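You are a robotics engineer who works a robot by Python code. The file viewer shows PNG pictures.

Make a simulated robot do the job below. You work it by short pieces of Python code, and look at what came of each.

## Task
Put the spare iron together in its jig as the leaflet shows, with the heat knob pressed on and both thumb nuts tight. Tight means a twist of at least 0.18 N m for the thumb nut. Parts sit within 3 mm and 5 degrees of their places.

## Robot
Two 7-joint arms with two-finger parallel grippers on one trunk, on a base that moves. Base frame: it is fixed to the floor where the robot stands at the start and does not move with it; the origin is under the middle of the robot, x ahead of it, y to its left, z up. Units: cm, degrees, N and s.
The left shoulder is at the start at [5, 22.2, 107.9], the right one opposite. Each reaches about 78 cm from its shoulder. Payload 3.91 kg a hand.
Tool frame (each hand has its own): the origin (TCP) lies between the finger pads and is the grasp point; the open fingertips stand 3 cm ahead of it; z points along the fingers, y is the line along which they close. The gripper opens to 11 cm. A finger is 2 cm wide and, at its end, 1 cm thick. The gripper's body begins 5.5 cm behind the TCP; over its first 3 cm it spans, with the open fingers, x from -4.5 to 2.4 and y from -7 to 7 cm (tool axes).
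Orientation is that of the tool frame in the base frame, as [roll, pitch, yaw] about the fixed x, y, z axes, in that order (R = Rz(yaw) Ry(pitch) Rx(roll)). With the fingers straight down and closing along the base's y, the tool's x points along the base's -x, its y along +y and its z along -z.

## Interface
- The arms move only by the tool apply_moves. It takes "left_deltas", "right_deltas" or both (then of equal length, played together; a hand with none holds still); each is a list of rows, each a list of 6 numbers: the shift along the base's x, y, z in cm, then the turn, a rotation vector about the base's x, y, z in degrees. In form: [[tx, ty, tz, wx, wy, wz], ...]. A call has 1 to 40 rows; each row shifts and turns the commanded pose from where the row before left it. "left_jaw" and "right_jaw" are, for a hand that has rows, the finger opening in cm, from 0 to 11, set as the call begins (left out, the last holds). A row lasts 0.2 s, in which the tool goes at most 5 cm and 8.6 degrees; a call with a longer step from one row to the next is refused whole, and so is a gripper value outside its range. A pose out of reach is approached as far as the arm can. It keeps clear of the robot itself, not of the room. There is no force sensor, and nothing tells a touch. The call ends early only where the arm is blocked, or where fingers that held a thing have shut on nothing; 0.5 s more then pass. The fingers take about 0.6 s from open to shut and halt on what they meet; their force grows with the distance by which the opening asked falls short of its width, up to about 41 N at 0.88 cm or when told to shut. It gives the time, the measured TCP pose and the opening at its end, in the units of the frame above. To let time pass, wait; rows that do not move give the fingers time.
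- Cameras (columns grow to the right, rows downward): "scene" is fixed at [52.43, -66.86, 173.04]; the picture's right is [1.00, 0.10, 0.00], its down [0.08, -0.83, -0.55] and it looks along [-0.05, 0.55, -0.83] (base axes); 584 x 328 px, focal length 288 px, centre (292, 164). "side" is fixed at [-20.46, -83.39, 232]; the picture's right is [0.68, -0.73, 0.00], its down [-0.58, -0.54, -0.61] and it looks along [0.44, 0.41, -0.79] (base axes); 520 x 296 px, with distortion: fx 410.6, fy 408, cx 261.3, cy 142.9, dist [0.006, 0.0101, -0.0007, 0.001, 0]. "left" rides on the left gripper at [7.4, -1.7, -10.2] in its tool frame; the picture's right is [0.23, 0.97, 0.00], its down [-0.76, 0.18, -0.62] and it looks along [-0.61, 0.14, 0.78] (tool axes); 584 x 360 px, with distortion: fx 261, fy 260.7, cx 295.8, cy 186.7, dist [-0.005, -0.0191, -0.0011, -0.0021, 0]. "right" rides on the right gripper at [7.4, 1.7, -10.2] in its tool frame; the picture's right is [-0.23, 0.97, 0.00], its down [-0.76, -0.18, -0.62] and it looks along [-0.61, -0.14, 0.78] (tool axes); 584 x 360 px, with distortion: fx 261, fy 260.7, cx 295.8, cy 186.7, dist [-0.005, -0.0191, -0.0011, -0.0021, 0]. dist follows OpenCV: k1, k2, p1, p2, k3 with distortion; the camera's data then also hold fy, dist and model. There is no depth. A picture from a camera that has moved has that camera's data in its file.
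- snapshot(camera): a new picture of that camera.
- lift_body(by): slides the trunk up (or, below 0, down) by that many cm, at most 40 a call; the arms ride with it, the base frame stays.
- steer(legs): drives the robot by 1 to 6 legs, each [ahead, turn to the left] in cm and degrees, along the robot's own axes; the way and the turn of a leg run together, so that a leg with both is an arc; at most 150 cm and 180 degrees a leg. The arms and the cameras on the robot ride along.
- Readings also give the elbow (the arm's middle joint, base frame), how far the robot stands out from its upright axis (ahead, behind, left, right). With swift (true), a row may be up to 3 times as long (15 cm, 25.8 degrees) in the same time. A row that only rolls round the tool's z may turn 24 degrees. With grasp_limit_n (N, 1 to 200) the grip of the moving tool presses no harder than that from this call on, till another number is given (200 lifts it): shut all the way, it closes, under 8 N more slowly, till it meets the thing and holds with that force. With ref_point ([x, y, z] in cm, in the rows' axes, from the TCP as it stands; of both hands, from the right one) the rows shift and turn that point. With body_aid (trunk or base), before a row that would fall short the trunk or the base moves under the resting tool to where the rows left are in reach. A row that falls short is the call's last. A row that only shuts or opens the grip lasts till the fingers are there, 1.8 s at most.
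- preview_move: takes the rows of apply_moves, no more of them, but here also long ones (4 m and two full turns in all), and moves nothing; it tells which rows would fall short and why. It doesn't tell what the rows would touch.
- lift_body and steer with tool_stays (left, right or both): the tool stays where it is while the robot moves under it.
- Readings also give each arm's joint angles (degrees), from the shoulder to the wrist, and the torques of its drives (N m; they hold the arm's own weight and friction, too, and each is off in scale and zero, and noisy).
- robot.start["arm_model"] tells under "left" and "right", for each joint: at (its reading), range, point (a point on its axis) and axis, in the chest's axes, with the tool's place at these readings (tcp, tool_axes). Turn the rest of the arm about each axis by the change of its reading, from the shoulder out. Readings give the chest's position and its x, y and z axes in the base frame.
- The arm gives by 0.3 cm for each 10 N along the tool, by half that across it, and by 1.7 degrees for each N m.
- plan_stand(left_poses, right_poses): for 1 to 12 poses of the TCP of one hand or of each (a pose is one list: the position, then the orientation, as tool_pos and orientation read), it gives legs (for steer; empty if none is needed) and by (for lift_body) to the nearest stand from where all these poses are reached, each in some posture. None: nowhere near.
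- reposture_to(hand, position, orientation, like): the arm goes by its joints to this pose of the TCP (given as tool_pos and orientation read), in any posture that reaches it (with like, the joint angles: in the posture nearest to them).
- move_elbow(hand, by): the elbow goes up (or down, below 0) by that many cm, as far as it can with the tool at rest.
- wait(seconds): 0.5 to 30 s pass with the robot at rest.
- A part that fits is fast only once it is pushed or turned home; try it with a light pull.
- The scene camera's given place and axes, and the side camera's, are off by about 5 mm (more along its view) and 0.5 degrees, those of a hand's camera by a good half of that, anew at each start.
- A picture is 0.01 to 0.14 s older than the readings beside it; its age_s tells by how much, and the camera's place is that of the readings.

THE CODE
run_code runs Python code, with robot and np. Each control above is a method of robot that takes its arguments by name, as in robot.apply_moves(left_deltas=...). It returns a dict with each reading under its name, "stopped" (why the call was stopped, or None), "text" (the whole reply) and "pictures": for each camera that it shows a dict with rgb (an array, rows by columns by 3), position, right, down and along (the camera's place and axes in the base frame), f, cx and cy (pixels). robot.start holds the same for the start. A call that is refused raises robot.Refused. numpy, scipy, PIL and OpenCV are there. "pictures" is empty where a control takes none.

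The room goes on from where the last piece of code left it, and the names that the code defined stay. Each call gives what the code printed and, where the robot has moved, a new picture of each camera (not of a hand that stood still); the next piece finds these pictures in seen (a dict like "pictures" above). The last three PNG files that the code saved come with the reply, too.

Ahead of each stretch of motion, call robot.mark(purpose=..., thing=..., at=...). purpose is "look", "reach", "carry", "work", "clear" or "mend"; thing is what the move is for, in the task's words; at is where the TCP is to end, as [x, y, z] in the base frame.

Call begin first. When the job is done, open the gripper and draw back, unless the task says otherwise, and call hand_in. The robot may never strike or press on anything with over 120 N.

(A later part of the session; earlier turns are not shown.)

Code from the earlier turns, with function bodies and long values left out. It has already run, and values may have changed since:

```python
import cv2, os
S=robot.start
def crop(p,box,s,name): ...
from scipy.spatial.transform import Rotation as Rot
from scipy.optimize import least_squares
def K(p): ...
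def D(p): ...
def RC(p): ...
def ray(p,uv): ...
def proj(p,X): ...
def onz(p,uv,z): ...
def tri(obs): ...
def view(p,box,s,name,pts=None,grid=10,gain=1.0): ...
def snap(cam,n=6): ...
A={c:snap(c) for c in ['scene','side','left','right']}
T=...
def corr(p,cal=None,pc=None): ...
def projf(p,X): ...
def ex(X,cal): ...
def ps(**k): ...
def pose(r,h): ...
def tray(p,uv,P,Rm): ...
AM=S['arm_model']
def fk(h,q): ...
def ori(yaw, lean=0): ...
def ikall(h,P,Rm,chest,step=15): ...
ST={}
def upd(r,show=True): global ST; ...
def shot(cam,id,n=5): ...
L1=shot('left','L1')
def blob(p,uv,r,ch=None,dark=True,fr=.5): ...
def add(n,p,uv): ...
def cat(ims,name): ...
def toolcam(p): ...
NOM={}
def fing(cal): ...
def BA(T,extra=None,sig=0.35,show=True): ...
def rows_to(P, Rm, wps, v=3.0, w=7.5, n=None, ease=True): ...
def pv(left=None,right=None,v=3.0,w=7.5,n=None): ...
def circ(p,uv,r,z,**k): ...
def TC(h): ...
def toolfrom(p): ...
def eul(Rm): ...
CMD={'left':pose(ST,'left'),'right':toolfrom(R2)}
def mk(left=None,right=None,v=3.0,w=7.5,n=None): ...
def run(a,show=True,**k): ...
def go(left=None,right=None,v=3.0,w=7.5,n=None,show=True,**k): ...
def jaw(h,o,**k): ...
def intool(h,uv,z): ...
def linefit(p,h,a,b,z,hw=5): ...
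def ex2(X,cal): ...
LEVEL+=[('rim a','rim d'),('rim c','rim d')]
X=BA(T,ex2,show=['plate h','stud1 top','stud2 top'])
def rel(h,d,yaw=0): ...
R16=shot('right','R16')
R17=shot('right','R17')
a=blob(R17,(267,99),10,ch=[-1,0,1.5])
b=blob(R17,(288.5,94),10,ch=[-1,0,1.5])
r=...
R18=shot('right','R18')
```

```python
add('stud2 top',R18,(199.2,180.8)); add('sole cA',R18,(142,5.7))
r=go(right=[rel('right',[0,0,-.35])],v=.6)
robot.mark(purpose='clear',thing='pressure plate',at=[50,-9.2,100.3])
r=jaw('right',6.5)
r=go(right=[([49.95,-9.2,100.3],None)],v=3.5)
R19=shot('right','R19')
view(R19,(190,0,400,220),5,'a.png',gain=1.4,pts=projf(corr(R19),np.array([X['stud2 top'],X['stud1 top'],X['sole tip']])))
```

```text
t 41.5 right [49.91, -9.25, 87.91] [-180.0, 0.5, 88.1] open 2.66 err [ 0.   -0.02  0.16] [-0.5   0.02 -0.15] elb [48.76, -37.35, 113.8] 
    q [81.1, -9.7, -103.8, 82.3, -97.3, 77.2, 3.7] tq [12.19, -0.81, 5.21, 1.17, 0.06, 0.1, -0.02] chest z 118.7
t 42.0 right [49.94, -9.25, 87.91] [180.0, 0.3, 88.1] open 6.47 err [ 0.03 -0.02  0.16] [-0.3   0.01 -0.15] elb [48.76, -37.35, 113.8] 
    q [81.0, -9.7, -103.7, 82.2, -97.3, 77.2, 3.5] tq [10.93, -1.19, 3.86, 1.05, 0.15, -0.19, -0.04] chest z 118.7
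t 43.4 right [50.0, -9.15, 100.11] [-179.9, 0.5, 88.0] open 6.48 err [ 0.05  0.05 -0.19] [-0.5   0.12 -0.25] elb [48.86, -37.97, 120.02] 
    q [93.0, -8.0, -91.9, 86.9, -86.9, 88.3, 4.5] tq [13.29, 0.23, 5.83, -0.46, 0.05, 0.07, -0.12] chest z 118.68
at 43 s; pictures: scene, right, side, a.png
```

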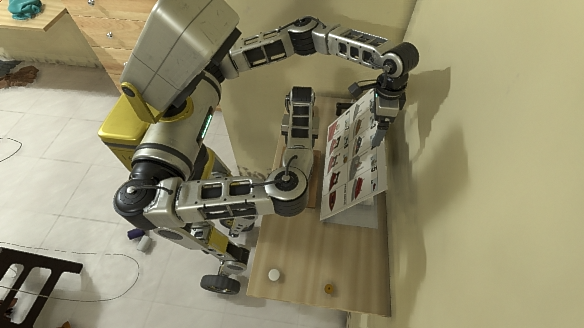

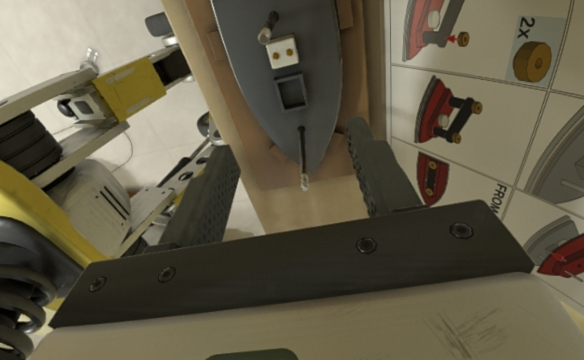

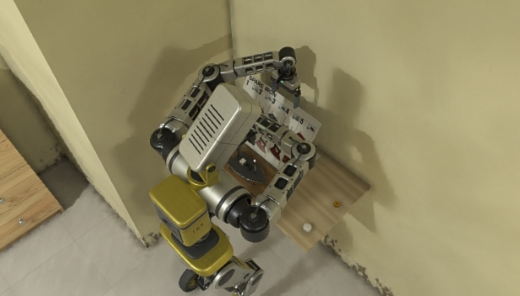

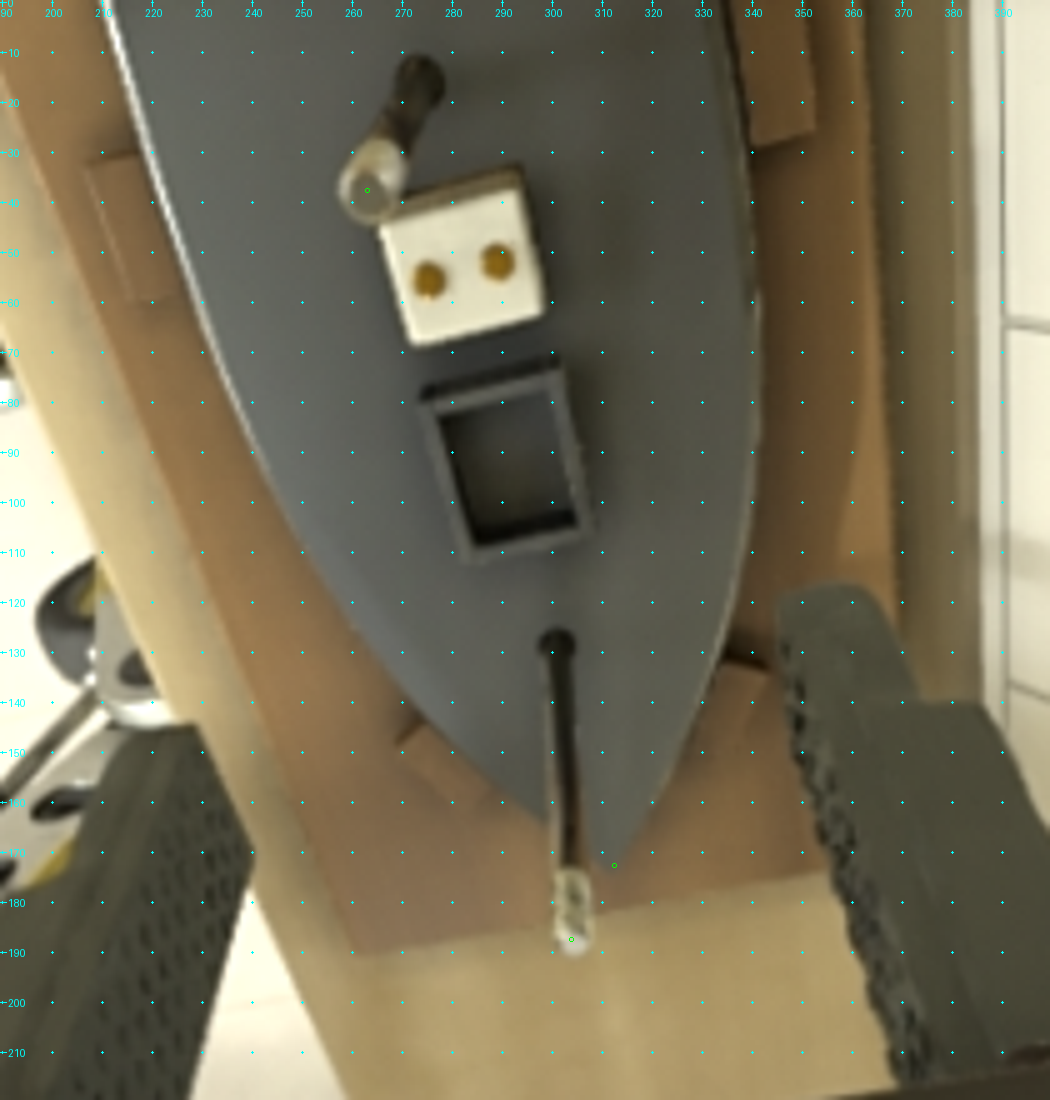

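```python
add('stud2 top',R19,(262.8,38.2)); add('stud1 top',R19,(304.3,188.3))
X=BA(T,ex2,show=['stud1 top','stud2 top','cover','handle','therm','nut','knob','leaf'])
q=corr(R19); pk=np.array([onz(q,uv,85.85) for uv in [(276.7,82.5),(299.7,76.8),(305.3,104.7),(284,109.5)]]); print('pocket',pk.round(2),pk.mean(0))
cL=corr(A['left']); c1=corr(L1); cR=corr(A['right'])
for z in (83.6,83.9):
    print([onz(cL,uv,z)[:2].round(2) for uv in [(361,157.5),(370.7,162),(364.3,169.7),(354.4,163.7)]])
    print([onz(c1,uv,z)[:2].round(2) for uv in [(530,91.3),(539.7,100.5),(529.5,110),(520.5,104)]])
print([onz(cL,uv,82)[:2].round(2) for uv in [(359.7,150.7),(368,156),(352.3,157)]])
print('wall',[onz(cL,uv,82)[:2].round(2) for uv in [(449,30),(400,120),(385,147),(364.5,185),(355,204)]],[onz(c1,uv,82)[:2].round(2) for uv in [(560,73),(524.5,120)]])
view(A['right'],(505,170,555,220),18,'a.png',gain=2,grid=5)
```

```text
scene [ 0.42 -0.64  0.39  0.12  0.25 -0.27] [0.3  0.25 0.15 0.14 0.17 0.11]
side [-0.25 -0.36 -0.13  0.38  0.15 -0.12] [0.42 0.47 0.3  0.15 0.13 0.1 ]
left [0.05 0.02 0.12 0.16 0.18 0.06] [0.06 0.07 0.09 0.16 0.13 0.09]
right [ 0.29 -0.05  0.03 -0.18  0.32  0.09] [0.04 0.05 0.07 0.09 0.08 0.08]
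R10 [-0.04 -0.02  0.03  0.04 -0.03 -0.  ]
R11 [ 0.02  0.03 -0.02 -0.02  0.02 -0.01]
left0 [-0.03  0.02 -0.01  0.   -0.02 -0.05]
knob [ 45.88 -46.48  83.27] +- [0.05 0.07 0.12] res [0.1, 0.1, 0.1, 0.0, 0.0]
nutR [ 62.34 -48.69  83.5 ] +- [0.1  0.07 0.19] res [0.1, 0.1, 0.0]
nutL [48.06  7.25 83.39] +- [0.14 0.14 0.27] res [0.3, 0.1]
stud2 top [50.14 -3.87 94.89] +- [0.04 0.04 0.08] res [0.1, 0.1, 0.2, 0.1, 0.2, 0.1, 0.0, 0.1, 0.1]
cover h1 [49.17 13.94 84.66] +- [0.07 0.07 0.14] res [0.2, 0.1, 0.1]
cover h3 [49.72 24.34 84.66] +- [0.08 0.1  0.14] res [0.2, 0.1, 0.0, 0.1]
cover tip [50.03 30.55 82.16] +- [0.09 0.13 0.16] res [0.1, 0.2, 0.2, 0.4]
cover c [53.6  11.37 82.16] +- [0.08 0.08 0.16] res [0.7, 0.2, 0.5]
leaf bl [60.28 14.18 82.49] +- [0.08 0.08 0.11] res [0.2, 0.2, 1.5]
leaf br [ 58.76 -27.73  82.49] +- [0.05 0.04 0.1 ] res [0.2, 0.1, 0.6, 0.5, 0.3, 0.2]
leaf tl [ 75.46  13.89 108.18] +- [0.1  0.15 0.12] res [0.6, 0.4, 0.3]
leaf tr [ 73.92 -28.31 108.16] +- [0.08 0.08 0.11] res [0.3, 0.1, 0.0]
cover h2 [49.5  20.13 84.65] +- [0.08 0.09 0.14] res [0.1, 0.0]
handle h1 [64.55 22.35 87.8 ] +- [0.1  0.1  0.15] res [0.2, 0.2, 0.2, 0.3, 0.1]
therm top [70.82 28.48 85.44] +- [0.13 0.14 0.17] res [0.1, 0.7, 0.4]
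stud1 top0 [ 49.76 -14.28  94.47] +- [0.04 0.05 0.1 ] res [0.5, 0.6, 0.2]
stud1 top [ 49.77 -14.27  94.88] +- [0.04 0.04 0.08] res [0.1, 0.3, 0.2]
pocket [[ 48.86  -8.78  85.85]
 [ 51.01  -8.84  85.85]
 [ 50.88 -11.48  85.85]
 [ 48.77 -11.41  85.85]] [ 49.8814733  -10.12946782  85.85      ]
[array([69.9 , 27.83]), array([70.41, 30.01]), array([72.35, 29.51]), array([71.49, 27.13])]
[array([69.41, 27.46]), array([70.37, 30.25]), array([72.2 , 29.65]), array([71.63, 27.33])]
[array([69.74, 27.7 ]), array([70.25, 29.87]), array([72.18, 29.37]), array([71.31, 27.  ])]
[array([69.37, 27.17]), array([70.32, 29.95]), array([72.13, 29.35]), array([71.57, 27.04])]
[array([69.39, 27.7 ]), array([70.13, 29.72]), array([71.04, 26.82])]
wall [array([47.42, 32.88]), array([61.89, 32.32]), array([67.53, 32.08]), array([76.97, 31.83]), array([82.5 , 31.85])] [array([65.79, 32.11]), array([74.37, 31.69])]
at 43 s; pictures: a.png
```

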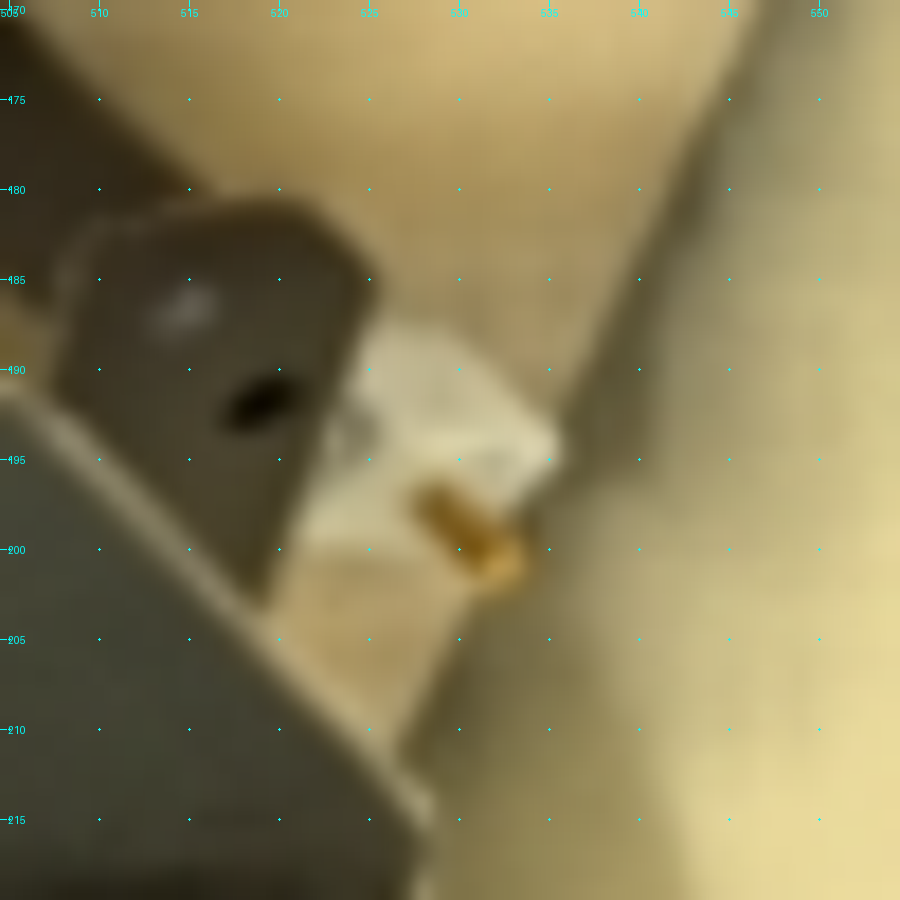

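```python
def axes0(h):
    m=AM[h]; Rm=np.eye(3); ax=[]
    for i in range(7):
        a=np.array(m['axis'][i]); a/=np.linalg.norm(a); ax.append(Rm@a); Rm=Rm@cv2.Rodrigues(a*np.radians(-m['at'][i]))[0]
    return np.array(ax)
for h in('left','right'): print(axes0(h).round(2).tolist(),fk(h,np.zeros(7))[2].round(1).tolist(),fk(h,np.zeros(7))[1].round(2).tolist())
print(ST['chest position'],ST['chest axes'],ST['left_elbow'],ST['trunk travel left (down, up)'])
```

```text
[[0.0, -1.0, 0.0], [1.0, 0.0, 0.0], [-0.0, -0.0, 1.0], [-0.0, -1.0, 0.0], [-0.0, -0.0, 1.0], [0.0, -1.0, -0.0], [-0.0, 0.0, 1.0]] [[5.0, 15.8, 0.0], [5.0, 22.2, 0.0], [5.0, 22.2, -8.9], [7.0, 22.2, -29.8], [5.0, 22.2, -39.0], [5.0, 22.2, -58.6], [5.0, 22.2, -64.1]] [[-1.0, 0.0, 0.0], [0.0, 1.0, -0.0], [-0.0, -0.0, -1.0]]
[[0.0, -1.0, 0.0], [-1.0, 0.0, 0.0], [-0.0, 0.0, -1.0], [-0.0, -1.0, -0.0], [-0.0, 0.0, -1.0], [-0.0, -1.0, -0.0], [-0.0, 0.0, -1.0]] [[5.0, -15.8, 0.0], [5.0, -22.2, 0.0], [5.0, -22.2, -8.9], [7.0, -22.2, -29.8], [5.0, -22.2, -39.0], [5.0, -22.2, -58.6], [5.0, -22.2, -64.1]] [[-1.0, 0.0, -0.0], [0.0, 1.0, 0.0], [0.0, 0.0, -1.0]]
[15.79, -20.36, 118.68] [[0.9993, -0.0385, 0.0], [0.0385, 0.9993, 0.0], [0.0, 0.0, 1.0]] [49.9, 7.05, 127.17] [-43.1, 5.1]
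at 43 s; pictures: none, as the robot has not moved
```

```python
def ik(h,P,Rm,sw,chest=None,Rc=None):
    sg=1 if h=='left' else -1
    if chest is None: chest=np.array(ST['chest position'])
    if Rc is None: Rc=np.array(ST['chest axes']).T
    Pc=Rc.T@(np.array(P)-chest); Rt=Rc.T@Rm; W=Pc-19*Rt[:,2]; Sh=np.array([5,22.22*sg,0]); d=np.linalg.norm(W-Sh)
    l1=np.hypot(2,29.8); l2=np.hypot(2,28.8)
    if d>l1+l2-.05: return None
    u=(W-Sh)/d; a=(l1*l1-l2*l2+d*d)/(2*d); rr=np.sqrt(l1*l1-a*a)
    dn=np.array([0,0,-1.])+u*u[2]; dn/=np.linalg.norm(dn); out=np.cross(u,dn)*sg
    E=Sh+a*u+rr*(np.cos(np.radians(sw))*dn+np.sin(np.radians(sw))*out)
    e=(E-Sh)/l1; f=(W-E)/l2; n=np.cross(e,f); n/=np.linalg.norm(n)
    q4=np.degrees(np.arccos(e@f)+np.arctan2(2,29.8)+np.arctan2(2,28.8))
    e0=np.array([2,0,-29.8])/l1; n0=np.array([0,-1.,0])
    R3_=np.c_[e,n,np.cross(e,n)]@np.c_[e0,n0,np.cross(e0,n0)].T
    a1,a2,a3=Rot.from_matrix(R3_).as_euler('YXZ',degrees=True)
    Rw=(R3_@Rot.from_euler('y',-q4,degrees=True).as_matrix()).T@Rt@np.diag([-1,1,-1])
    b1,b2,b3=Rot.from_matrix(Rw).as_euler('ZYZ',degrees=True); b1+=180;b3+=180
    q=np.array([-a1,a2*sg,a3*sg,q4,b1*sg,b2,b3*sg]); q=(q+180)%360-180
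    lo,hi=np.array(AM[h]['range']).T
    return q.round(0),(chest+Rc@E).round(1),[i+1 for i in range(7) if not lo[i]<=q[i]<=hi[i]]
def swivel(h):
    P,Rm=pose(ST,h); s=np.arange(-60,200,1.); return s[np.argmin([np.linalg.norm(ik(h,P,Rm,x)[1]-ST[h+'_elbow']) for x in s])]
print(swivel('left'),ik('left',*pose(ST,'left'),swivel('left')),ST['left_joint angles'],swivel('right'))
for n,P,Rm in [('mid',[62,12,112],ori(-140,8)),('pre',[66,24,98],ori(-109,17)),('therm',[70.5,27.6,86.2],ori(-109,17)),('out',[60,24,93],ori(-109,17)),('out2',[52,12,95],ori(-10,17)),('over',[50,0,101],ori(60,17)),('over2',[50,-9,101],ori(88,17)),('place',[49.9,-9.2,89.2],ori(88,17)),('cov hi',[49.4,19,95],ori(87)),('cover',[49.4,19,86.7],ori(87)),('covturn',[48,5,101],ori(0)),('covpl',[50,-9,101],ori(-92)),('handle',[69.8,22.5,89.5],ori(1)),('handlepl',[50,-9,103],ori(-92))]:
    print(n)
    for sw in (30,45,60,75,90,120,135,150): print('   ',sw,*ik('left',P,Rm,sw))
```

```text
-94.  111. -102.] [ 38.6  26.2 119.8] []
    90 [ 115.   62.  -99.   99.  -85.   99. -102.] [ 36.9  26.6 125. ] []
    120 [ 148.   50. -148.   99.  -65.   77. -108.] [ 34.5  23.2 135. ] [3]
    135 [ 155.   39. -162.   99.  -54.   67. -115.] [ 33.9  19.6 139.1] [3]
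    150 [ 158.   28. -174.   99.  -40.   59. -123.] [ 33.9  15.2 142.3] [3]
pre
    30 [  40.   37.   -4.   85. -162.  117. -116.] [ 39.3  18.6 101.6] [6]
    45 [  42.   46.  -17.   85. -146.  113. -106.] [ 38.   22.2 104.5] []
    60 [  49.   55.  -33.   85. -133.  106.  -98.] [ 37.1  25.  108.3] []
    75 [  63.   62.  -56.   85. -120.   98.  -91.] [ 36.7  26.7 112.7] []
    90 [  84.   66.  -87.   85. -109.   89.  -87.] [ 36.7  27.4 117.4] []
    120 [ 122.   57. -143.   85.  -88.   68.  -84.] [ 38.1  25.3 126.5] []
    135 [ 130.   48. -160.   85.  -76.   58.  -86.] [ 39.3  22.7 130.3] [3]
    150 [ 133.   38. -174.   85.  -62.   49.  -90.] [ 40.9  19.3 133.2] [3]
therm
    30 [  42.   32.   -7.   57. -166.   92. -120.] [ 40.6  16.7 101.1] [5]
    45 [  44.   39.  -22.   57. -152.   89. -113.] [ 40.   19.2 103. ] []
    60 [  49.   45.  -38.   57. -140.   85. -107.] [ 39.9  21.3 105.5] []
    75 [  57.   50.  -57.   57. -127.   80. -102.] [ 40.1  22.7 108.3] []
    90 [  67.   53.  -79.   57. -115.   73.  -98.] [ 40.7  23.5 111.4] []
    120 [  89.   50. -123.   57.  -90.   59.  -95.] [ 42.9  22.6 117.3] []
    135 [  97.   45. -142.   57.  -76.   52.  -96.] [ 44.3  21.1 119.7] []
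    150 [ 102.   39. -158.   57.  -61.   45.  -99.] [ 45.8  19.  121.6] [3]
out
    30 [  22.   35.    6.   99. -162.  117. -116.] [33.1 18.6 96.9] [6]
    45 [  21.   46.   -3.   99. -148.  112. -104.] [ 31.8  22.8 100.2] []
    60 [  24.   58.  -16.   99. -136.  105.  -95.] [ 31.1  26.2 104.5] []
    75 [  35.   68.  -35.   99. -125.   96.  -87.] [ 31.1  28.5 109.5] []
    90 [  63.   75.  -72.   99. -115.   86.  -81.] [ 31.7  29.5 114.8] []
    120 [ 126.   65. -152.   99.  -98.   64.  -75.] [ 34.6  27.8 125.1] [3]
    135 [ 133.   54. -168.   99.  -88.   52.  -74.] [ 36.7  25.1 129.4] [3]
    150 [ 135.   43. -180.   99.  -78.   40.  -76.] [ 39.1  21.4 132.7] [3]
out2
    30 [  25.   32.   -2.  109. -137.  145.   10.] [34.7 16.8 96.4] [6]
    45 [  27.   44.  -13.  109. -119.  136.   22.] [ 34.   21.4 100. ] [6]
    60 [  33.   55.  -26.  109. -107.  124.   28.] [ 33.7  25.1 104.6] [6]
    75 [ 47.  64. -48. 109. -97. 112.  31.] [ 33.9  27.5 110. ] []
    90 [ 75.  70. -83. 109. -88. 100.  32.] [ 34.6  28.4 115.8] []
    120 [ 126.   58. -148.  109.  -71.   76.   27.] [ 37.   25.9 127. ] [3]
    135 [ 134.   48. -163.  109.  -60.   64.   22.] [ 38.5  22.6 131.6] [3]
    150 [ 137.   36. -174.  109.  -47.   54.   13.] [ 40.2  18.2 135.2] [3]
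over
    30 [  31.   30.   -8.  123. -103.  136.  118.] [37.2 15.7 97.4] [6]
    45 [ 35.  43. -18. 123. -94. 122. 121.] [ 36.6  20.8 101.4] [6]
    60 [ 43.  54. -32. 123. -87. 109. 121.] [ 36.2  24.7 106.5] []
    75 [ 60.  64. -54. 123. -81.  96. 120.] [ 35.8  27.2 112.5] []
    90 [ 91.  68. -90. 123. -74.  83. 117.] [ 35.6  28.  118.9] []
    120 [ 139.   54. -148.  123.  -56.   58.  105.] [ 35.8  24.7 131.4] [3]
    135 [ 147.   42. -162.  123.  -43.   48.   94.] [ 36.1  20.8 136.5] [3]
    150 [ 151.   30. -172.  123.  -25.   41.   78.] [ 36.6  15.6 140.4] [3]
over2
    30 [  35.   22.  -22.  129. -112.  128.  156.] [39.5 11.4 96.8] [6]
    45 [  42.   34.  -32.  129. -104.  115.  161.] [ 40.4  16.6 100.9] []
    60 [ 53.  44. -46. 129. -97. 101. 163.] [ 41.   20.6 106.2] []
    75 [ 69.  52. -65. 129. -91.  88. 164.] [ 41.4  23.2 112.3] []
    90 [ 91.  55. -90. 129. -84.  74. 164.] [ 41.4  24.  118.9] []
    120 [ 129.   44. -134.  129.  -68.   47.  156.] [ 40.6  20.7 131.7] []
    135 [ 140.   34. -147.  129.  -55.   35.  146.] [ 39.8  16.7 137. ] [3]
    150 [ 147.   22. -158.  129.  -32.   26.  127.] [ 38.8  11.6 141. ] [3]
place
    30 [  16.   24.  -25.  124. -132.  112.  138.] [31.3 12.5 92.6] []
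    45 [  23.   35.  -36.  124. -123.  101.  146.] [33.7 17.3 96.3] []
    60 [  35.   44.  -51.  124. -116.   90.  153.] [ 36.2  20.9 101.1] []
    75 [  52.   51.  -71.  124. -109.   77.  158.] [ 38.8  22.9 106.7] []
    90 [  73.   52.  -95.  124. -104.   64.  162.] [ 41.3  23.3 112.7] []
    120 [ 107.   41. -136.  124.  -94.   38.  168.] [ 45.1  19.2 124.3] []
    135 [ 117.   31. -149.  124.  -88.   24.  168.] [ 46.3  15.  129.1] [3]
    150 [ 123.   19. -159.  124.  -74.   11.  161.] [ 46.7   9.6 132.8] [3]
cov hi
    30 [   8.   36.   21.  119. -137.  133.   92.] [27.3 19.5 95.4] [6]
    45 [   2.   48.   17.  119. -123.  123.  103.] [25.1 24.1 99.2] [6]
    60 [  -4.   60.   14.  119. -113.  111.  110.] [ 23.7  27.7 104.2] []
    75 [ -11.   73.   12.  119. -105.   99.  114.] [ 23.1  30.2 110. ] []
    90 [-32.  85.  25. 119. -97.  86. 116.] [ 23.4  31.4 116.2] []
    120 [169.  69. 168. 119. -82.  60. 116.] [ 26.6  29.5 128.2] [3]
    135 [162.  57. 166. 119. -73.  47. 113.] [ 29.2  26.6 133.2] [3]
    150 [157.  45. 162. 119. -60.  35. 105.] [ 32.4  22.7 137. ] [3]
cover
    30 [  -1.   29.   20.  114. -148.  120.   84.] [23.6 16.7 93. ] [6]
    45 [  -6.   41.   14.  114. -135.  112.   95.] [22.2 21.6 96.4] []
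    60 [  -9.   53.    8.  114. -125.  102.  104.] [ 21.7  25.7 101. ] []
    75 [ -11.   66.    2.  114. -116.   91.  110.] [ 22.2  28.8 106.2] []
    90 [  -9.   78.   -9.  114. -109.   79.  115.] [ 23.7  30.7 111.9] []
    120 [ 138.   76. -173.  114.  -95.   54.  121.] [ 29.1  30.3 122.8] [3]
    135 [140.  64. 177. 114. -87.  41. 121.] [ 32.6  28.1 127.3] [3]
    150 [138.  52. 171. 114. -77.  28. 118.] [ 36.3  24.7 130.8] [3]
covturn
    30 [  26.   32.   -4.  134. -118.  146.   48.] [35.4 16.6 96.8] [6]
    45 [  29.   45.  -12.  134. -106.  133.   56.] [ 34.5  21.9 100.9] [6]
    60 [ 36.  58. -24. 134. -99. 119.  60.] [ 33.7  26.  106.3] [6]
    75 [ 53.  69. -46. 134. -93. 105.  62.] [ 33.1  28.6 112.6] []
    90 [ 94.  74. -92. 134. -87.  91.  62.] [ 32.6  29.4 119.4] []
    120 [ 151.   57. -157.  134.  -75.   63.   57.] [ 32.4  25.9 132.5] [3]
    135 [ 157.   44. -168.  134.  -67.   50.   52.] [ 32.7  21.7 137.9] [3]
    150 [ 159.   31. -176.  134.  -54.   38.   42.] [ 33.1  16.3 142. ] [3]
covpl
    30 [  40.   15.  -31.  126. -124.  143.  -23.] [42.   7.4 97.6] [6]
    45 [  49.   25.  -41.  126. -111.  131.  -14.] [ 43.7  12.4 101.6] [6]
    60 [  60.   34.  -54.  126. -101.  118.   -9.] [ 44.9  16.2 106.8] [6]
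    75 [ 74.  40. -70. 126. -94. 105.  -7.] [ 45.5  18.6 112.9] []
    90 [ 92.  43. -89. 126. -88.  91.  -7.] [ 45.6  19.5 119.4] []
    120 [ 124.   35. -124.  126.  -74.   64.  -11.] [ 43.9  16.6 131.9] []
    135 [ 136.   26. -138.  126.  -64.   52.  -17.] [ 42.3  12.9 137.1] []
    150 [ 144.   16. -148.  126.  -51.   40.  -27.] [ 40.3   8.1 141.1] [3]
handle
    30 [  47.   34.   -9.   57. -150.  104.   -8.] [ 42.   17.1 103.1] []
    45 [  50.   40.  -24.   57. -135.  100.   -2.] [ 41.3  19.5 105. ] []
    60 [  55.   46.  -41.   57. -122.   94.    2.] [ 41.   21.5 107.5] []
    75 [  63.   51.  -60.   57. -108.   87.    5.] [ 41.   22.8 110.4] []
    90 [ 74.  53. -82.  57. -95.  80.   7.] [ 41.4  23.5 113.5] []
    120 [  95.   49. -126.   57.  -68.   66.    5.] [ 43.1  22.4 119.5] []
    135 [ 103.   44. -144.   57.  -53.   60.    1.] [ 44.3  20.8 121.9] []
    150 [ 107.   38. -160.   57.  -37.   55.   -5.] [ 45.6  18.7 123.8] [3]
handlepl
    30 [  44.   14.  -30.  125. -119.  145.  -19.] [43.3  6.9 98.8] [6]
    45 [  52.   24.  -40.  125. -106.  133.  -11.] [ 44.8  11.9 102.8] [6]
    60 [ 63.  33. -53. 125. -98. 120.  -7.] [ 45.6  15.9 108. ] [6]
    75 [ 77.  40. -69. 125. -91. 106.  -6.] [ 45.9  18.4 114. ] []
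    90 [ 94.  43. -87. 125. -84.  93.  -7.] [ 45.5  19.5 120.4] []
    120 [ 127.   36. -123.  125.  -70.   66.  -13.] [ 43.1  16.8 132.9] []
    135 [ 139.   27. -137.  125.  -60.   54.  -20.] [ 41.1  13.3 138.1] []
    150 [ 147.   17. -147.  125.  -47.   43.  -30.] [ 38.9   8.6 142. ] [3]
at 43 s; pictures: none, as the robot has not moved
```

```python
robot.mark(purpose='clear',thing='pressure plate',at=[44,-40,100.3])
r=go(right=[([44,-40,100.3],ori(88))],v=4.5)
robot.mark(purpose='reach',thing='thermostat',at=[70.5,27.6,86.3])
r=upd(robot.steer(legs=[[-9,0],[3,-38],[7,0],[3,43]]))
```

```text
t 45.5 right [44.07, -40.03, 100.28] [179.9, 0.2, 87.6] open 6.48 err [ 0.07 -0.03 -0.02] [-0.2  -0.09 -0.4 ] elb [36.0, -67.59, 119.88] 
    q [94.0, 58.4, -93.6, 139.0, -89.0, 88.4, -9.4] tq [9.61, -0.93, 4.26, -0.25, 0.02, 0.17, -0.02] chest z 118.9
t 51.1 stopped: None
  left [71.82, -12.01, 115.15] [-180.0, -0.1, -176.3] open 11.0 elb [48.77, 4.17, 127.1] 
     q [106.2, 16.9, -88.3, 58.4, -79.9, 103.5, -137.1] tq [14.98, 0.12, 4.37, -1.81, -0.04, 0.17, -0.06]
  right [48.21, -43.49, 100.2] [179.8, 0.4, 93.4] open 6.48 elb [43.18, -71.7, 119.66] 
     q [94.0, 58.3, -93.6, 138.9, -89.0, 88.5, -9.2] tq [9.75, -0.42, 4.59, -0.1, 0.08, 0.03, -0.15]
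  base [17.83, -27.17, 3.7] chest [17.87, -26.86, 118.89] out [59.5, 29.3, 35.3, 52.4]
at 51 s; pictures: scene, right, left, side
```

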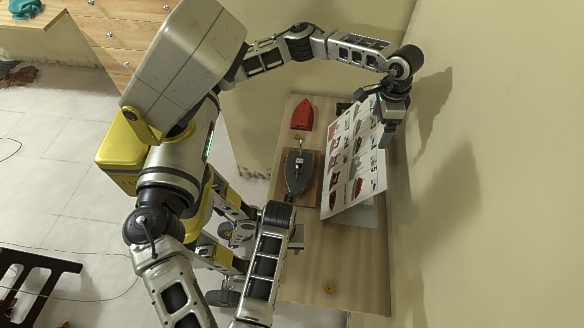

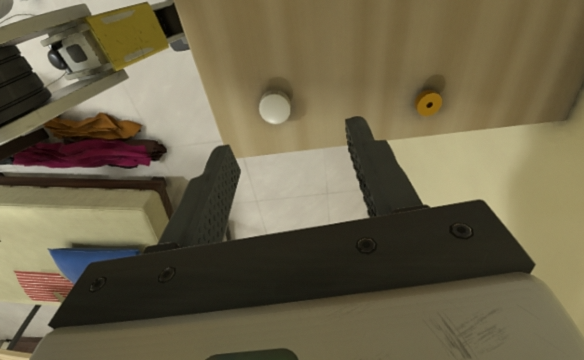

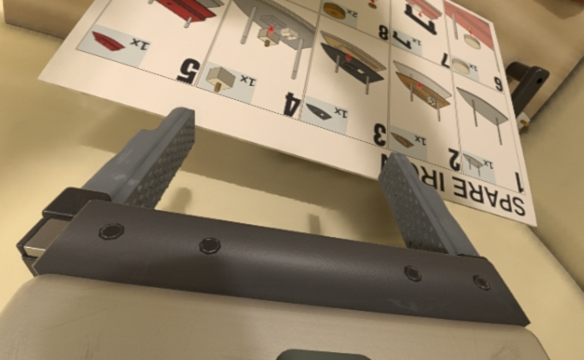

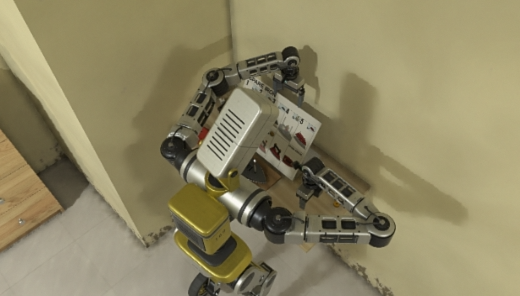

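```python
R20=shot('right','R20'); L2=shot('left','L2'); S1=shot('scene','scene1',8); D1=shot('side','side1',8)
CMD['left']=pose(ST,'left'); CMD['right']=pose(ST,'right')
def boxc(x,y,z): return np.array([[a,b,c] for a in x for b in y for c in z],float)
gm=np.r_[boxc((-2.4,2.4),(-5.4,5.4),(-5.5,)),[[0,5.6,3],[0,-5.6,3],[7.4,-1.7,-10.2],[0,0,-19]]]
P,Rm=pose(S,'left')
a=view(A['scene'],(280,0,350,90),9,'a.png',gain=1.8,pts=projf(corr(A['scene']),P+gm@Rm.T))
b=view(A['side'],(185,35,240,110),11,'a.png',gain=1.8,pts=projf(corr(A['side']),P+gm@Rm.T)); cat([a,b],'a.png')
P,Rm=pose(ST,'left')
a=view(S1,(350,40,425,150),8,'b.png',gain=1.8,pts=projf(corr(S1),P+gm@Rm.T))
b=view(D1,(265,40,320,115),11,'b.png',gain=1.8,pts=projf(corr(D1),P+gm@Rm.T)); cat([a,b],'b.png')
P,Rm=pose(ST,'right'); g2=gm*[1,-1,1]
b=view(D1,(280,150,350,220),11,'c.png',gain=1.8,pts=projf(corr(D1),P+g2@Rm.T))
P,Rm=pose(S,'right')
a=view(A['scene'],(190,60,260,150),9,'c.png',gain=1.8,pts=projf(corr(A['scene']),P+g2@Rm.T)); cat([a,b],'c.png')
```

```text
at 51 s; pictures: a.png, b.png, c.png
```

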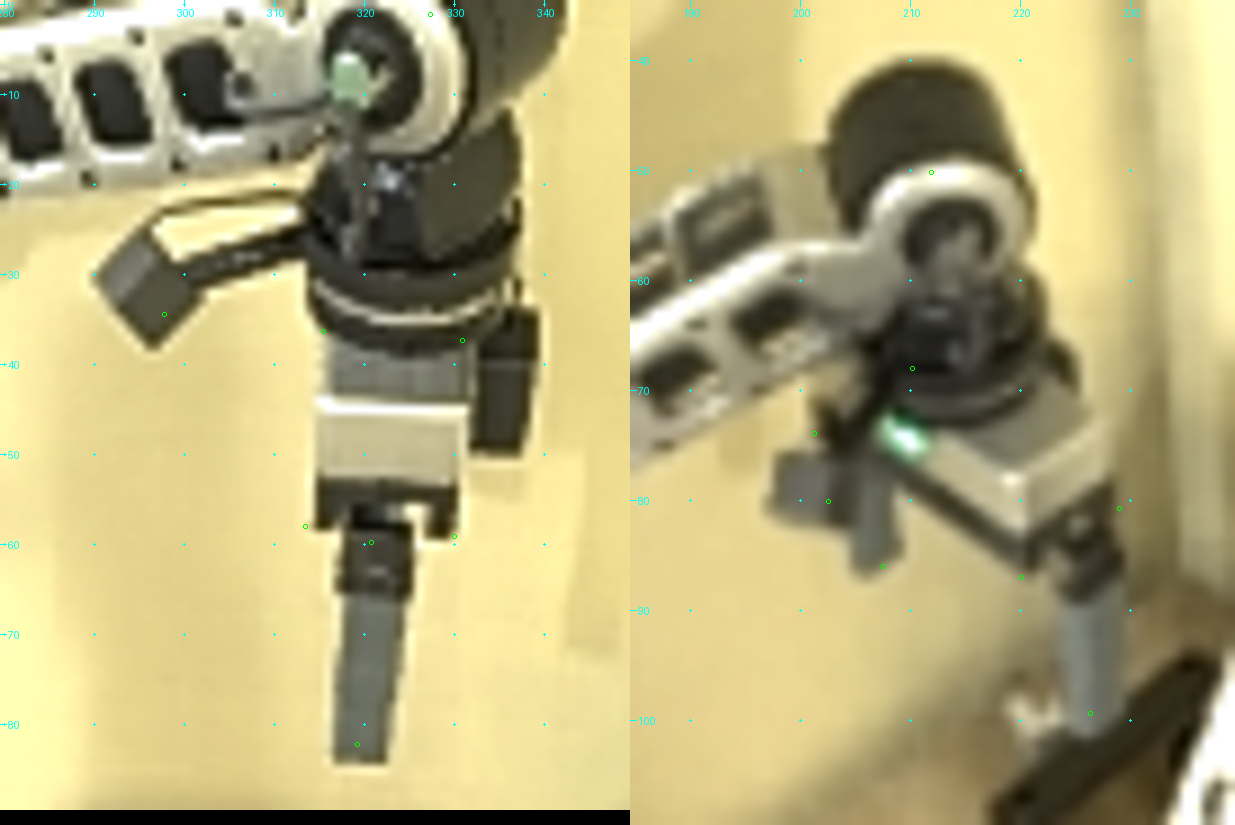

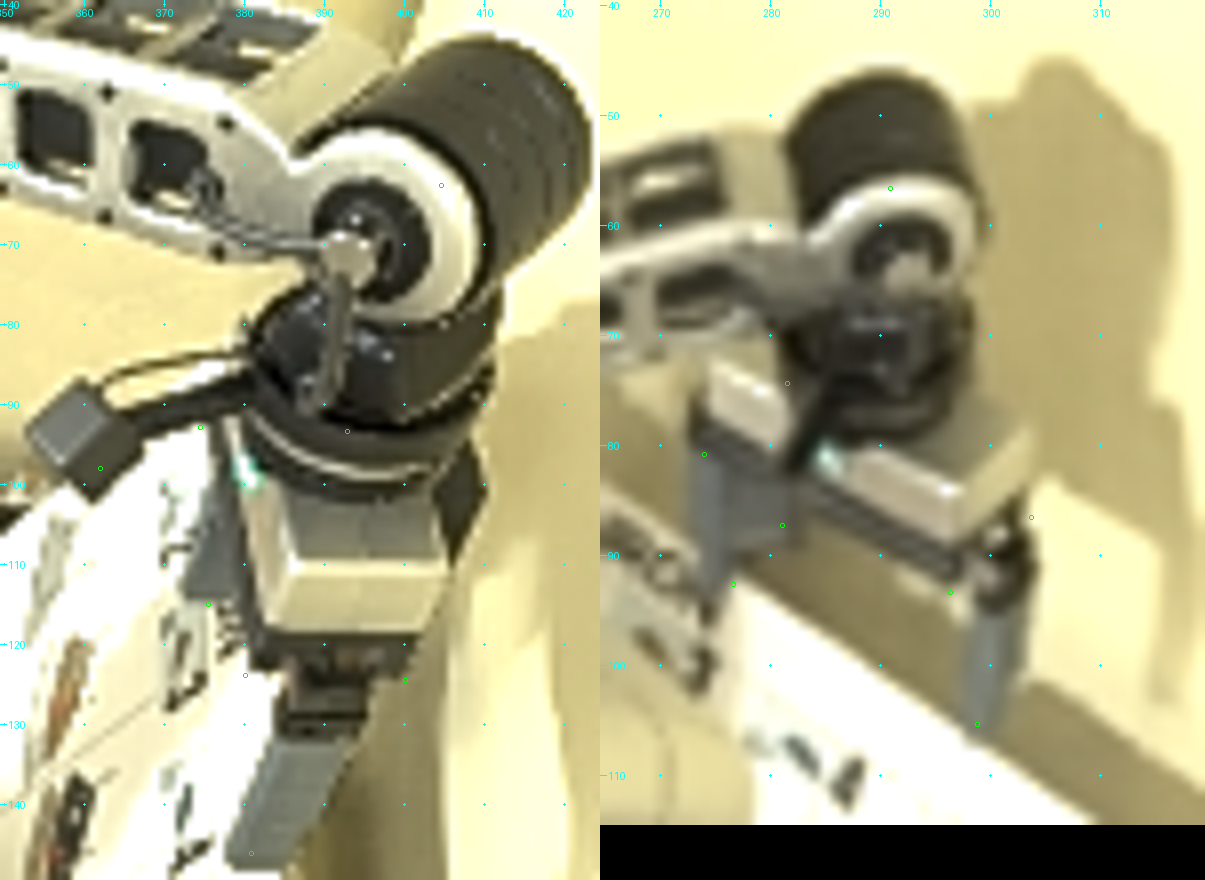

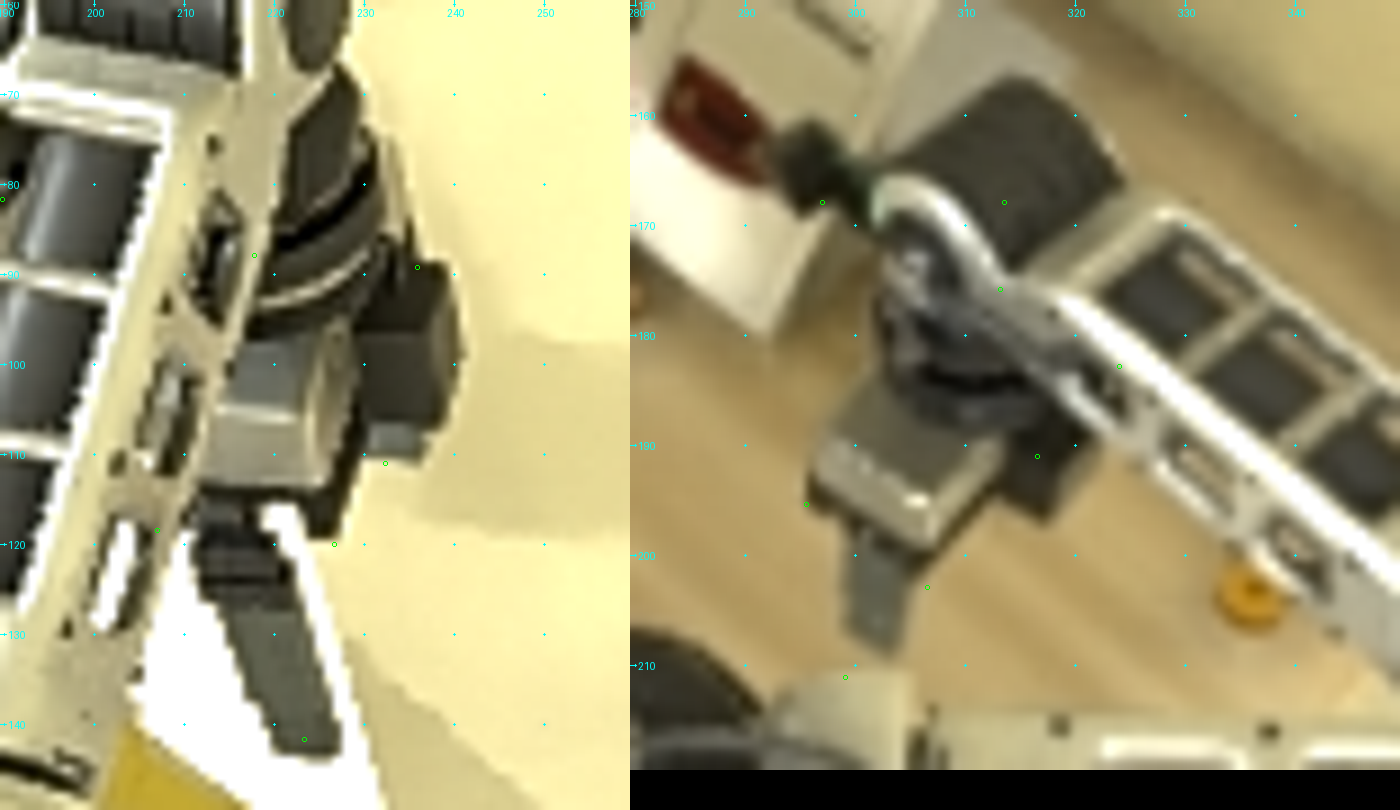

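```python
def gridbox(x,y,z,s=.8):
    f=lambda r:np.linspace(r[0],r[1],max(2,int(abs(r[1]-r[0])/s)+1)); return boxc(f(x),f(y),f(z))
def gmodel(h,w):
    sg=1 if h=='right' else -1; G={}
    G['fing']=np.concatenate([gridbox((-1,1),(s*w/2,s*(w/2+1)),(0,3)) for s in(1,-1)]+[gridbox((-1.1,1.1),(s*w/2,s*(w/2+1.6)),(-5.5,0)) for s in(1,-1)])
    G['rail']=gridbox((-2.4,2.4),(-5.6,5.6),(-5.5,-10.5)); G['box']=gridbox((-4.6,-2.4),(-1.9,1.9),(-5.7,-10.5))
    G['wrist']=np.array([[r*np.cos(a),r*np.sin(a),z] for z,r in [(-10.5,3.5),(-12,3.5),(-14,3.5),(-16,4.8),(-19,5.3),(-22,4.8)] for a in np.arange(0,6.28,.25)])
    n=NOM[h]; G['cam']=n['position']+gridbox((-1.3,1.3),(-1.2,1.2),(-2.1,.4))@RC(n)
    G['arm']=np.r_[np.linspace([7,1.7*sg,-11.3],[3,.7*sg,-13],6),np.linspace([8,1.7*sg,-13.5],[3,.7*sg,-14.3],6)]
    return G
def dbox(p,c,Rb,hs):
    d=np.abs((p-c)@Rb)-hs; return np.linalg.norm(np.maximum(d,0),axis=1)+np.minimum(d.max(1),0)
Rz=lambda a:Rot.from_euler('z',a,degrees=True).as_matrix()
lc=np.mean([X[n] for n in('leaf bl','leaf br','leaf tl','leaf tr')],0); lu=X['leaf tl']+X['leaf tr']-X['leaf bl']-X['leaf br']; lv=X['leaf tl']-X['leaf tr']+X['leaf bl']-X['leaf br']
hu,hv=np.linalg.norm(lu)/4,np.linalg.norm(lv)/4; lu/=4*hu; lv/=4*hv; ln=np.cross(lv,lu)
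OB={'wallL':lambda p:(31.97-.0349*(p[:,0]-71))-p[:,1],'wallB':lambda p:(80.9+.0349*(p[:,1]+37))-p[:,0],'table':lambda p:p[:,2]-82,
'leaf':lambda p:dbox(p,lc+ln*.3,np.c_[lu,lv,ln],np.array([hu,hv,.4])),
'handle':lambda p:dbox(p,np.array([69.75,22.5,84.9]),Rz(1.7),np.array([6.9,1.35,2.9])),
'cover':lambda p:dbox(p,np.array([49.5,21,83.3]),Rz(87),np.array([9.6,4.9,1.4])),
'stud1':lambda p:dbox(p,np.array([49.77,-14.27,89]),np.eye(3),np.array([0,0,5.6]))-.3,'stud2':lambda p:dbox(p,np.array([50.14,-3.87,89]),np.eye(3),np.array([0,0,5.6]))-.3}
def check(h,wps,w,load=None,start=None,lim=3):
    P,Rm=CMD[h] if start is None else start; G=gmodel(h,w)
    if load is not None: G['load']=load
    best={}
    for row in rows_to(P,Rm,wps,.7,2.5):
        P=P+np.array(row[:3]); Rm=Rot.from_rotvec(np.radians(row[3:])).as_matrix()@Rm
        for g,pts in G.items():
            pw=P+pts@Rm.T
            for o,f in OB.items():
                d=f(pw).min()
                if d<best.get((g,o),(lim,))[0]: best[(g,o)]=(d,P.round(1))
    for k,v in best.items(): print(k,round(v[0],2),v[1])
Rt=ori(-109,15.5); F=np.array([70.82,28.48,83.4]); G0=F-3*Rt[:,2]
W=[([63,4,114.5],ori(-150,5)),([61,17,108],ori(-122,12)),([63.5,24.5,99],Rt),(G0+[-.6,-.3,4.5],Rt)]
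check('left',W+[(G0,Rt)],5); pv(left=W+[(G0,Rt)],v=4)
for P,Rm in W+[(G0,Rt)]: print(*ik('left',P,Rm,90))
```

```text
('box', 'wallL') 0.92 [70.6 27.7 86.3]
('fing', 'wallL') 1.55 [70.6 27.7 86.3]
('fing', 'handle') 0.95 [70.6 27.7 86.3]
('rail', 'wallL') 1.82 [70.6 27.7 86.3]
('cam', 'leaf') 1.11 [70.1 27.5 90.1]
('arm', 'leaf') 2.48 [70.6 27.7 86.3]
('fing', 'table') 1.13 [70.6 27.7 86.3]
17 rows: every row is in reach
[ 112.   52.  -94.   93.  -80.  101. -113.] [ 38.5  19.  126.4] []
[ 110.   68. -101.   96.  -94.   95. -100.] [ 32.   23.3 122.9] []
[  86.   67.  -88.   81. -107.   86.  -98.] [ 33.2  23.1 118.1] []
[  75.   50.  -83.   49. -109.   75. -110.] [ 40.2  18.4 113.9] []
[  71.   44.  -81.   39. -110.   69. -114.] [ 41.7  16.4 111.6] []
at 51 s; pictures: scene, side
```

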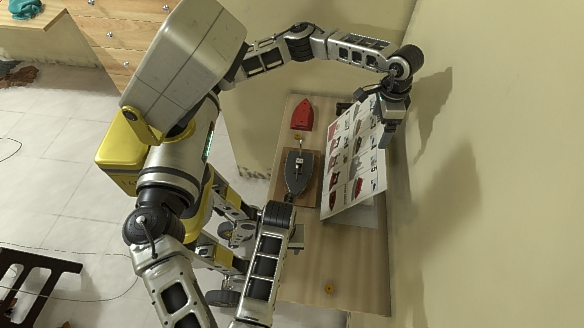

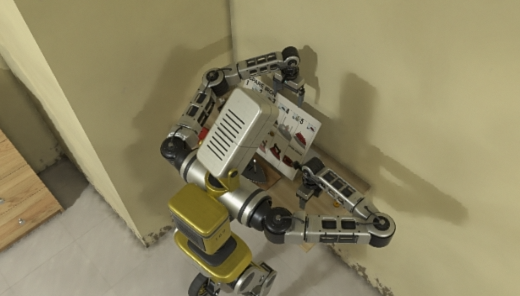

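```python
W[-1]=(G0+[-2,-.5,5.5],Rt)
r=go(left=W,v=3.6,left_jaw=4.2)
L3=shot('left','L3')
view(L3,(120,0,440,240),4.5,'a.png',gain=1.4,pts=projf(corr(L3),np.array([X['therm top'],X['handle h1'],[71,31.97,82],[62,32.3,82],[77,31.77,82]])))
```

```text
t 54.9 left [68.5, 27.32, 91.65] [-179.8, 15.7, -109.0] open 4.19 err [-0.06  0.1  -0.14] [ 0.13 -0.25 -0.05] elb [38.72, 19.99, 116.83] 
    q [85.4, 54.3, -101.6, 57.3, -99.4, 70.7, -105.6] tq [12.66, 1.47, 4.42, -1.21, -0.41, -0.08, -0.06] chest z 118.75
at 55 s; pictures: scene, left, side, a.png
```

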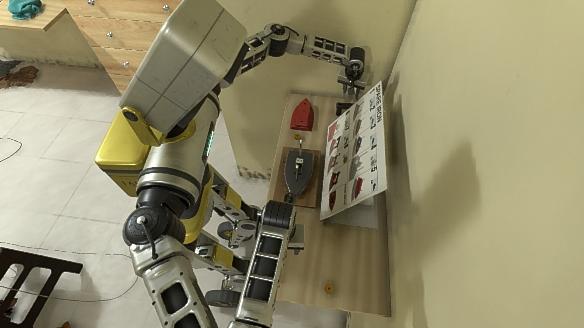

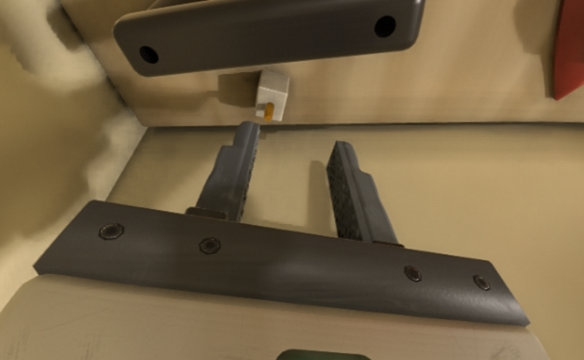

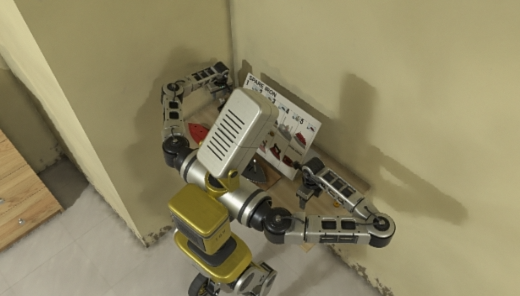

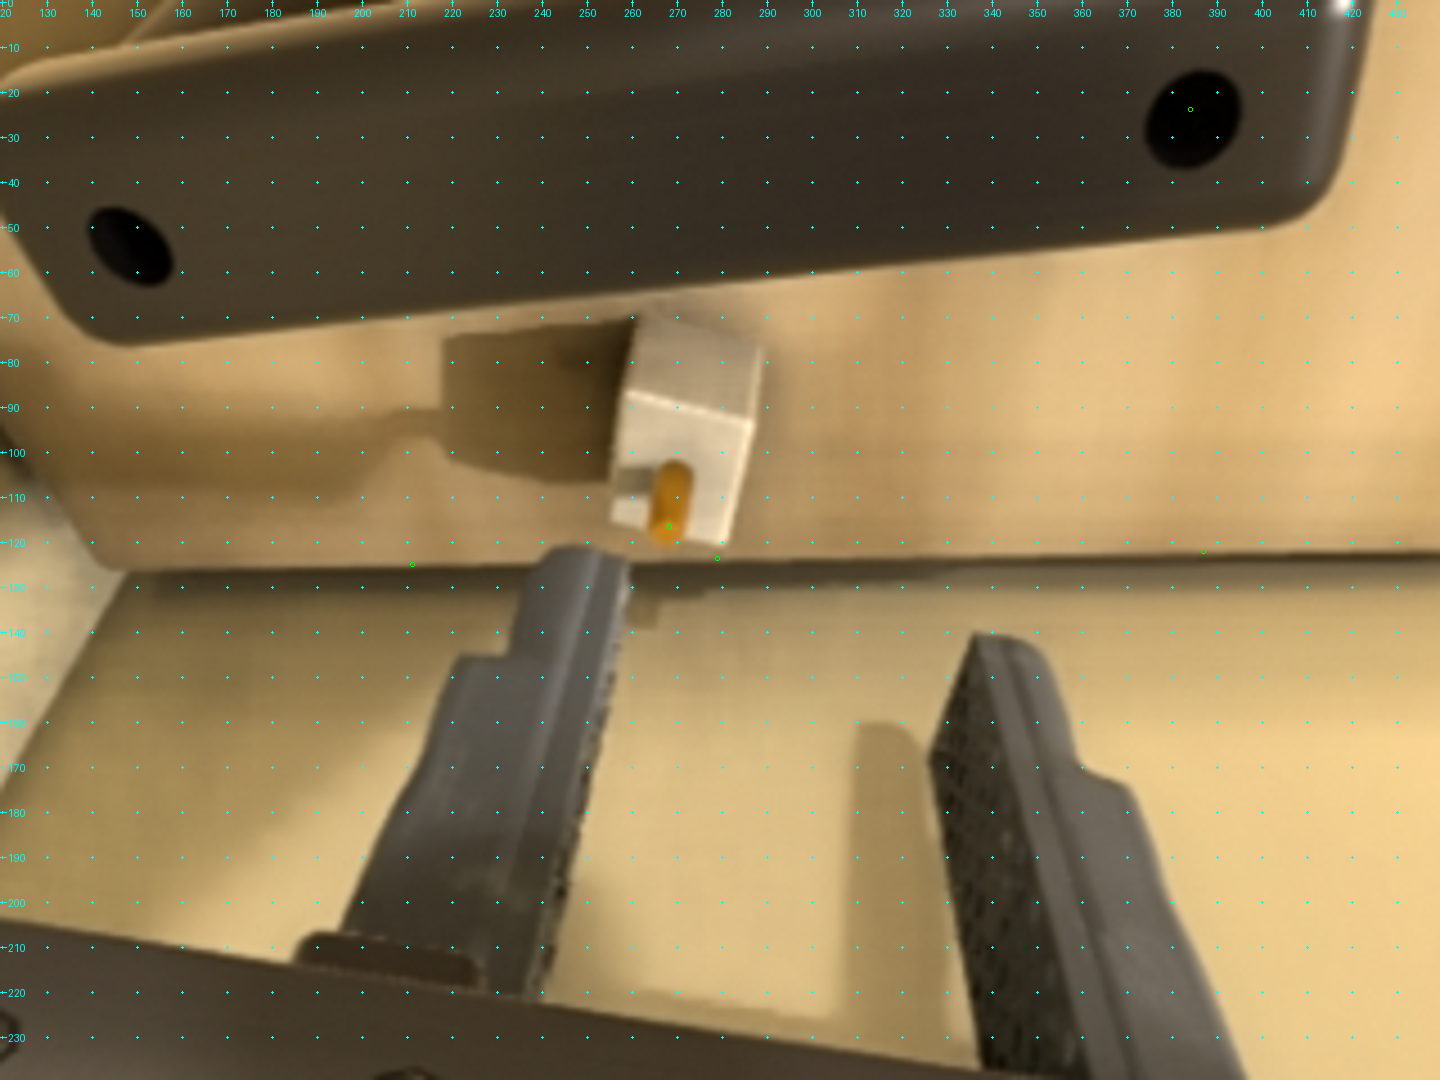

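```python
def cpx(p,uv,r,z,**k):
    c,d=circ(p,uv,r,z,**k); cpx.d=d; return tuple(projf(corr(p),c)[0].round(2))
add('handle h1',L3,cpx(L3,(384.5,26),17,87.8)); print(cpx.d); add('handle h2',L3,cpx(L3,(148.5,54.3),15,87.8)); print(cpx.d); add('handle h2',A['left'],(328.8,186.8))
add('therm top',L3,(267.7,117.7)); LEVEL.append(('handle h1','handle h2'))
add('nutR',R20,blob(R20,(428.7,104),6))
add('cover tip',L3,(554.5,101))
X=BA(T,ex2,show=['handle','therm','cover','nutR'])
q=corr(L3)
top=[(258.2,86.3),(287.3,93.3),(281.5,120.5),(255,115)]; bot=[(261.3,69.7),(289.2,76.3)]
def bx(x):
    cx,cy,yaw,a,b,zt=x; c=np.array([[-a,-b],[-a,b],[a,b],[a,-b]])/2@Rz(yaw)[:2,:2].T+[cx,cy]
    return np.r_[np.c_[c,[zt]*4],np.c_[c[:2],[82.03]*2]]
s=least_squares(lambda x:np.r_[(projf(q,bx(x))-np.array(top+bot)).ravel(),(x[:2]-X['therm top'][:2])*5],[70.8,28.5,71,2.4,1.9,84]); print(s.x.round(2),s.fun.round(1)); TH=s.x
P_,R_=toolfrom(L3); print(P_,eul(R_))
view(L3,(240,60,310,130),13,'a.png',gain=1.2,pts=projf(q,bx(s.x)),grid=5)
```

```text
0.8313765504610042
0.8166232265906145
scene [ 0.32 -0.62  0.35  0.14  0.3  -0.27] [0.28 0.25 0.14 0.13 0.16 0.1 ]
side [-0.26 -0.32 -0.21  0.4   0.15 -0.09] [0.42 0.46 0.29 0.15 0.13 0.1 ]
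left [ 0.04 -0.01  0.07  0.09  0.22  0.07] [0.05 0.06 0.07 0.13 0.1  0.08]
right [ 0.29 -0.04 -0.01 -0.17  0.32  0.12] [0.04 0.05 0.06 0.09 0.08 0.07]
R11 [ 0.02  0.03 -0.01 -0.02  0.02 -0.01]
left0 [-0.03  0.03 -0.02 -0.01 -0.03 -0.02]
L3 [ 0.01 -0.04  0.01  0.01  0.03 -0.03]
nutR [ 62.28 -48.7   83.57] +- [0.08 0.07 0.17] res [0.1, 0.1, 0.2, 0.1]
cover h1 [49.19 13.97 84.71] +- [0.06 0.06 0.12] res [0.2, 0.1, 0.2]
cover h3 [49.74 24.37 84.71] +- [0.06 0.08 0.12] res [0.2, 0.1, 0.0, 0.1]
cover tip [50.06 30.62 82.19] +- [0.07 0.07 0.11] res [0.1, 0.3, 0.1, 0.4, 0.1]
cover c [53.62 11.4  82.19] +- [0.06 0.06 0.11] res [0.8, 0.2, 0.5]
cover h2 [49.52 20.16 84.7 ] +- [0.06 0.07 0.12] res [0.1, 0.1]
handle h1 [64.53 22.34 87.91] +- [0.06 0.06 0.11] res [0.1, 0.1, 0.1, 0.3, 0.3, 0.1]
therm top [70.82 28.47 85.51] +- [0.08 0.11 0.15] res [0.2, 0.8, 0.4, 0.1]
handle h2 [74.95 22.66 87.91] +- [0.1  0.07 0.12] res [0.1, 0.3]
[70.82 28.47 71.89  2.39  1.98 84.06] [-0.5  0.2 -0.1 -0.3 -0.1 -0.  -0.2 -0.   0.6  0.2  0.3 -0.   0.   0. ]
[68.50595466 27.30604435 91.64347623] [-179.85   15.64 -108.95]
at 55 s; pictures: a.png
```

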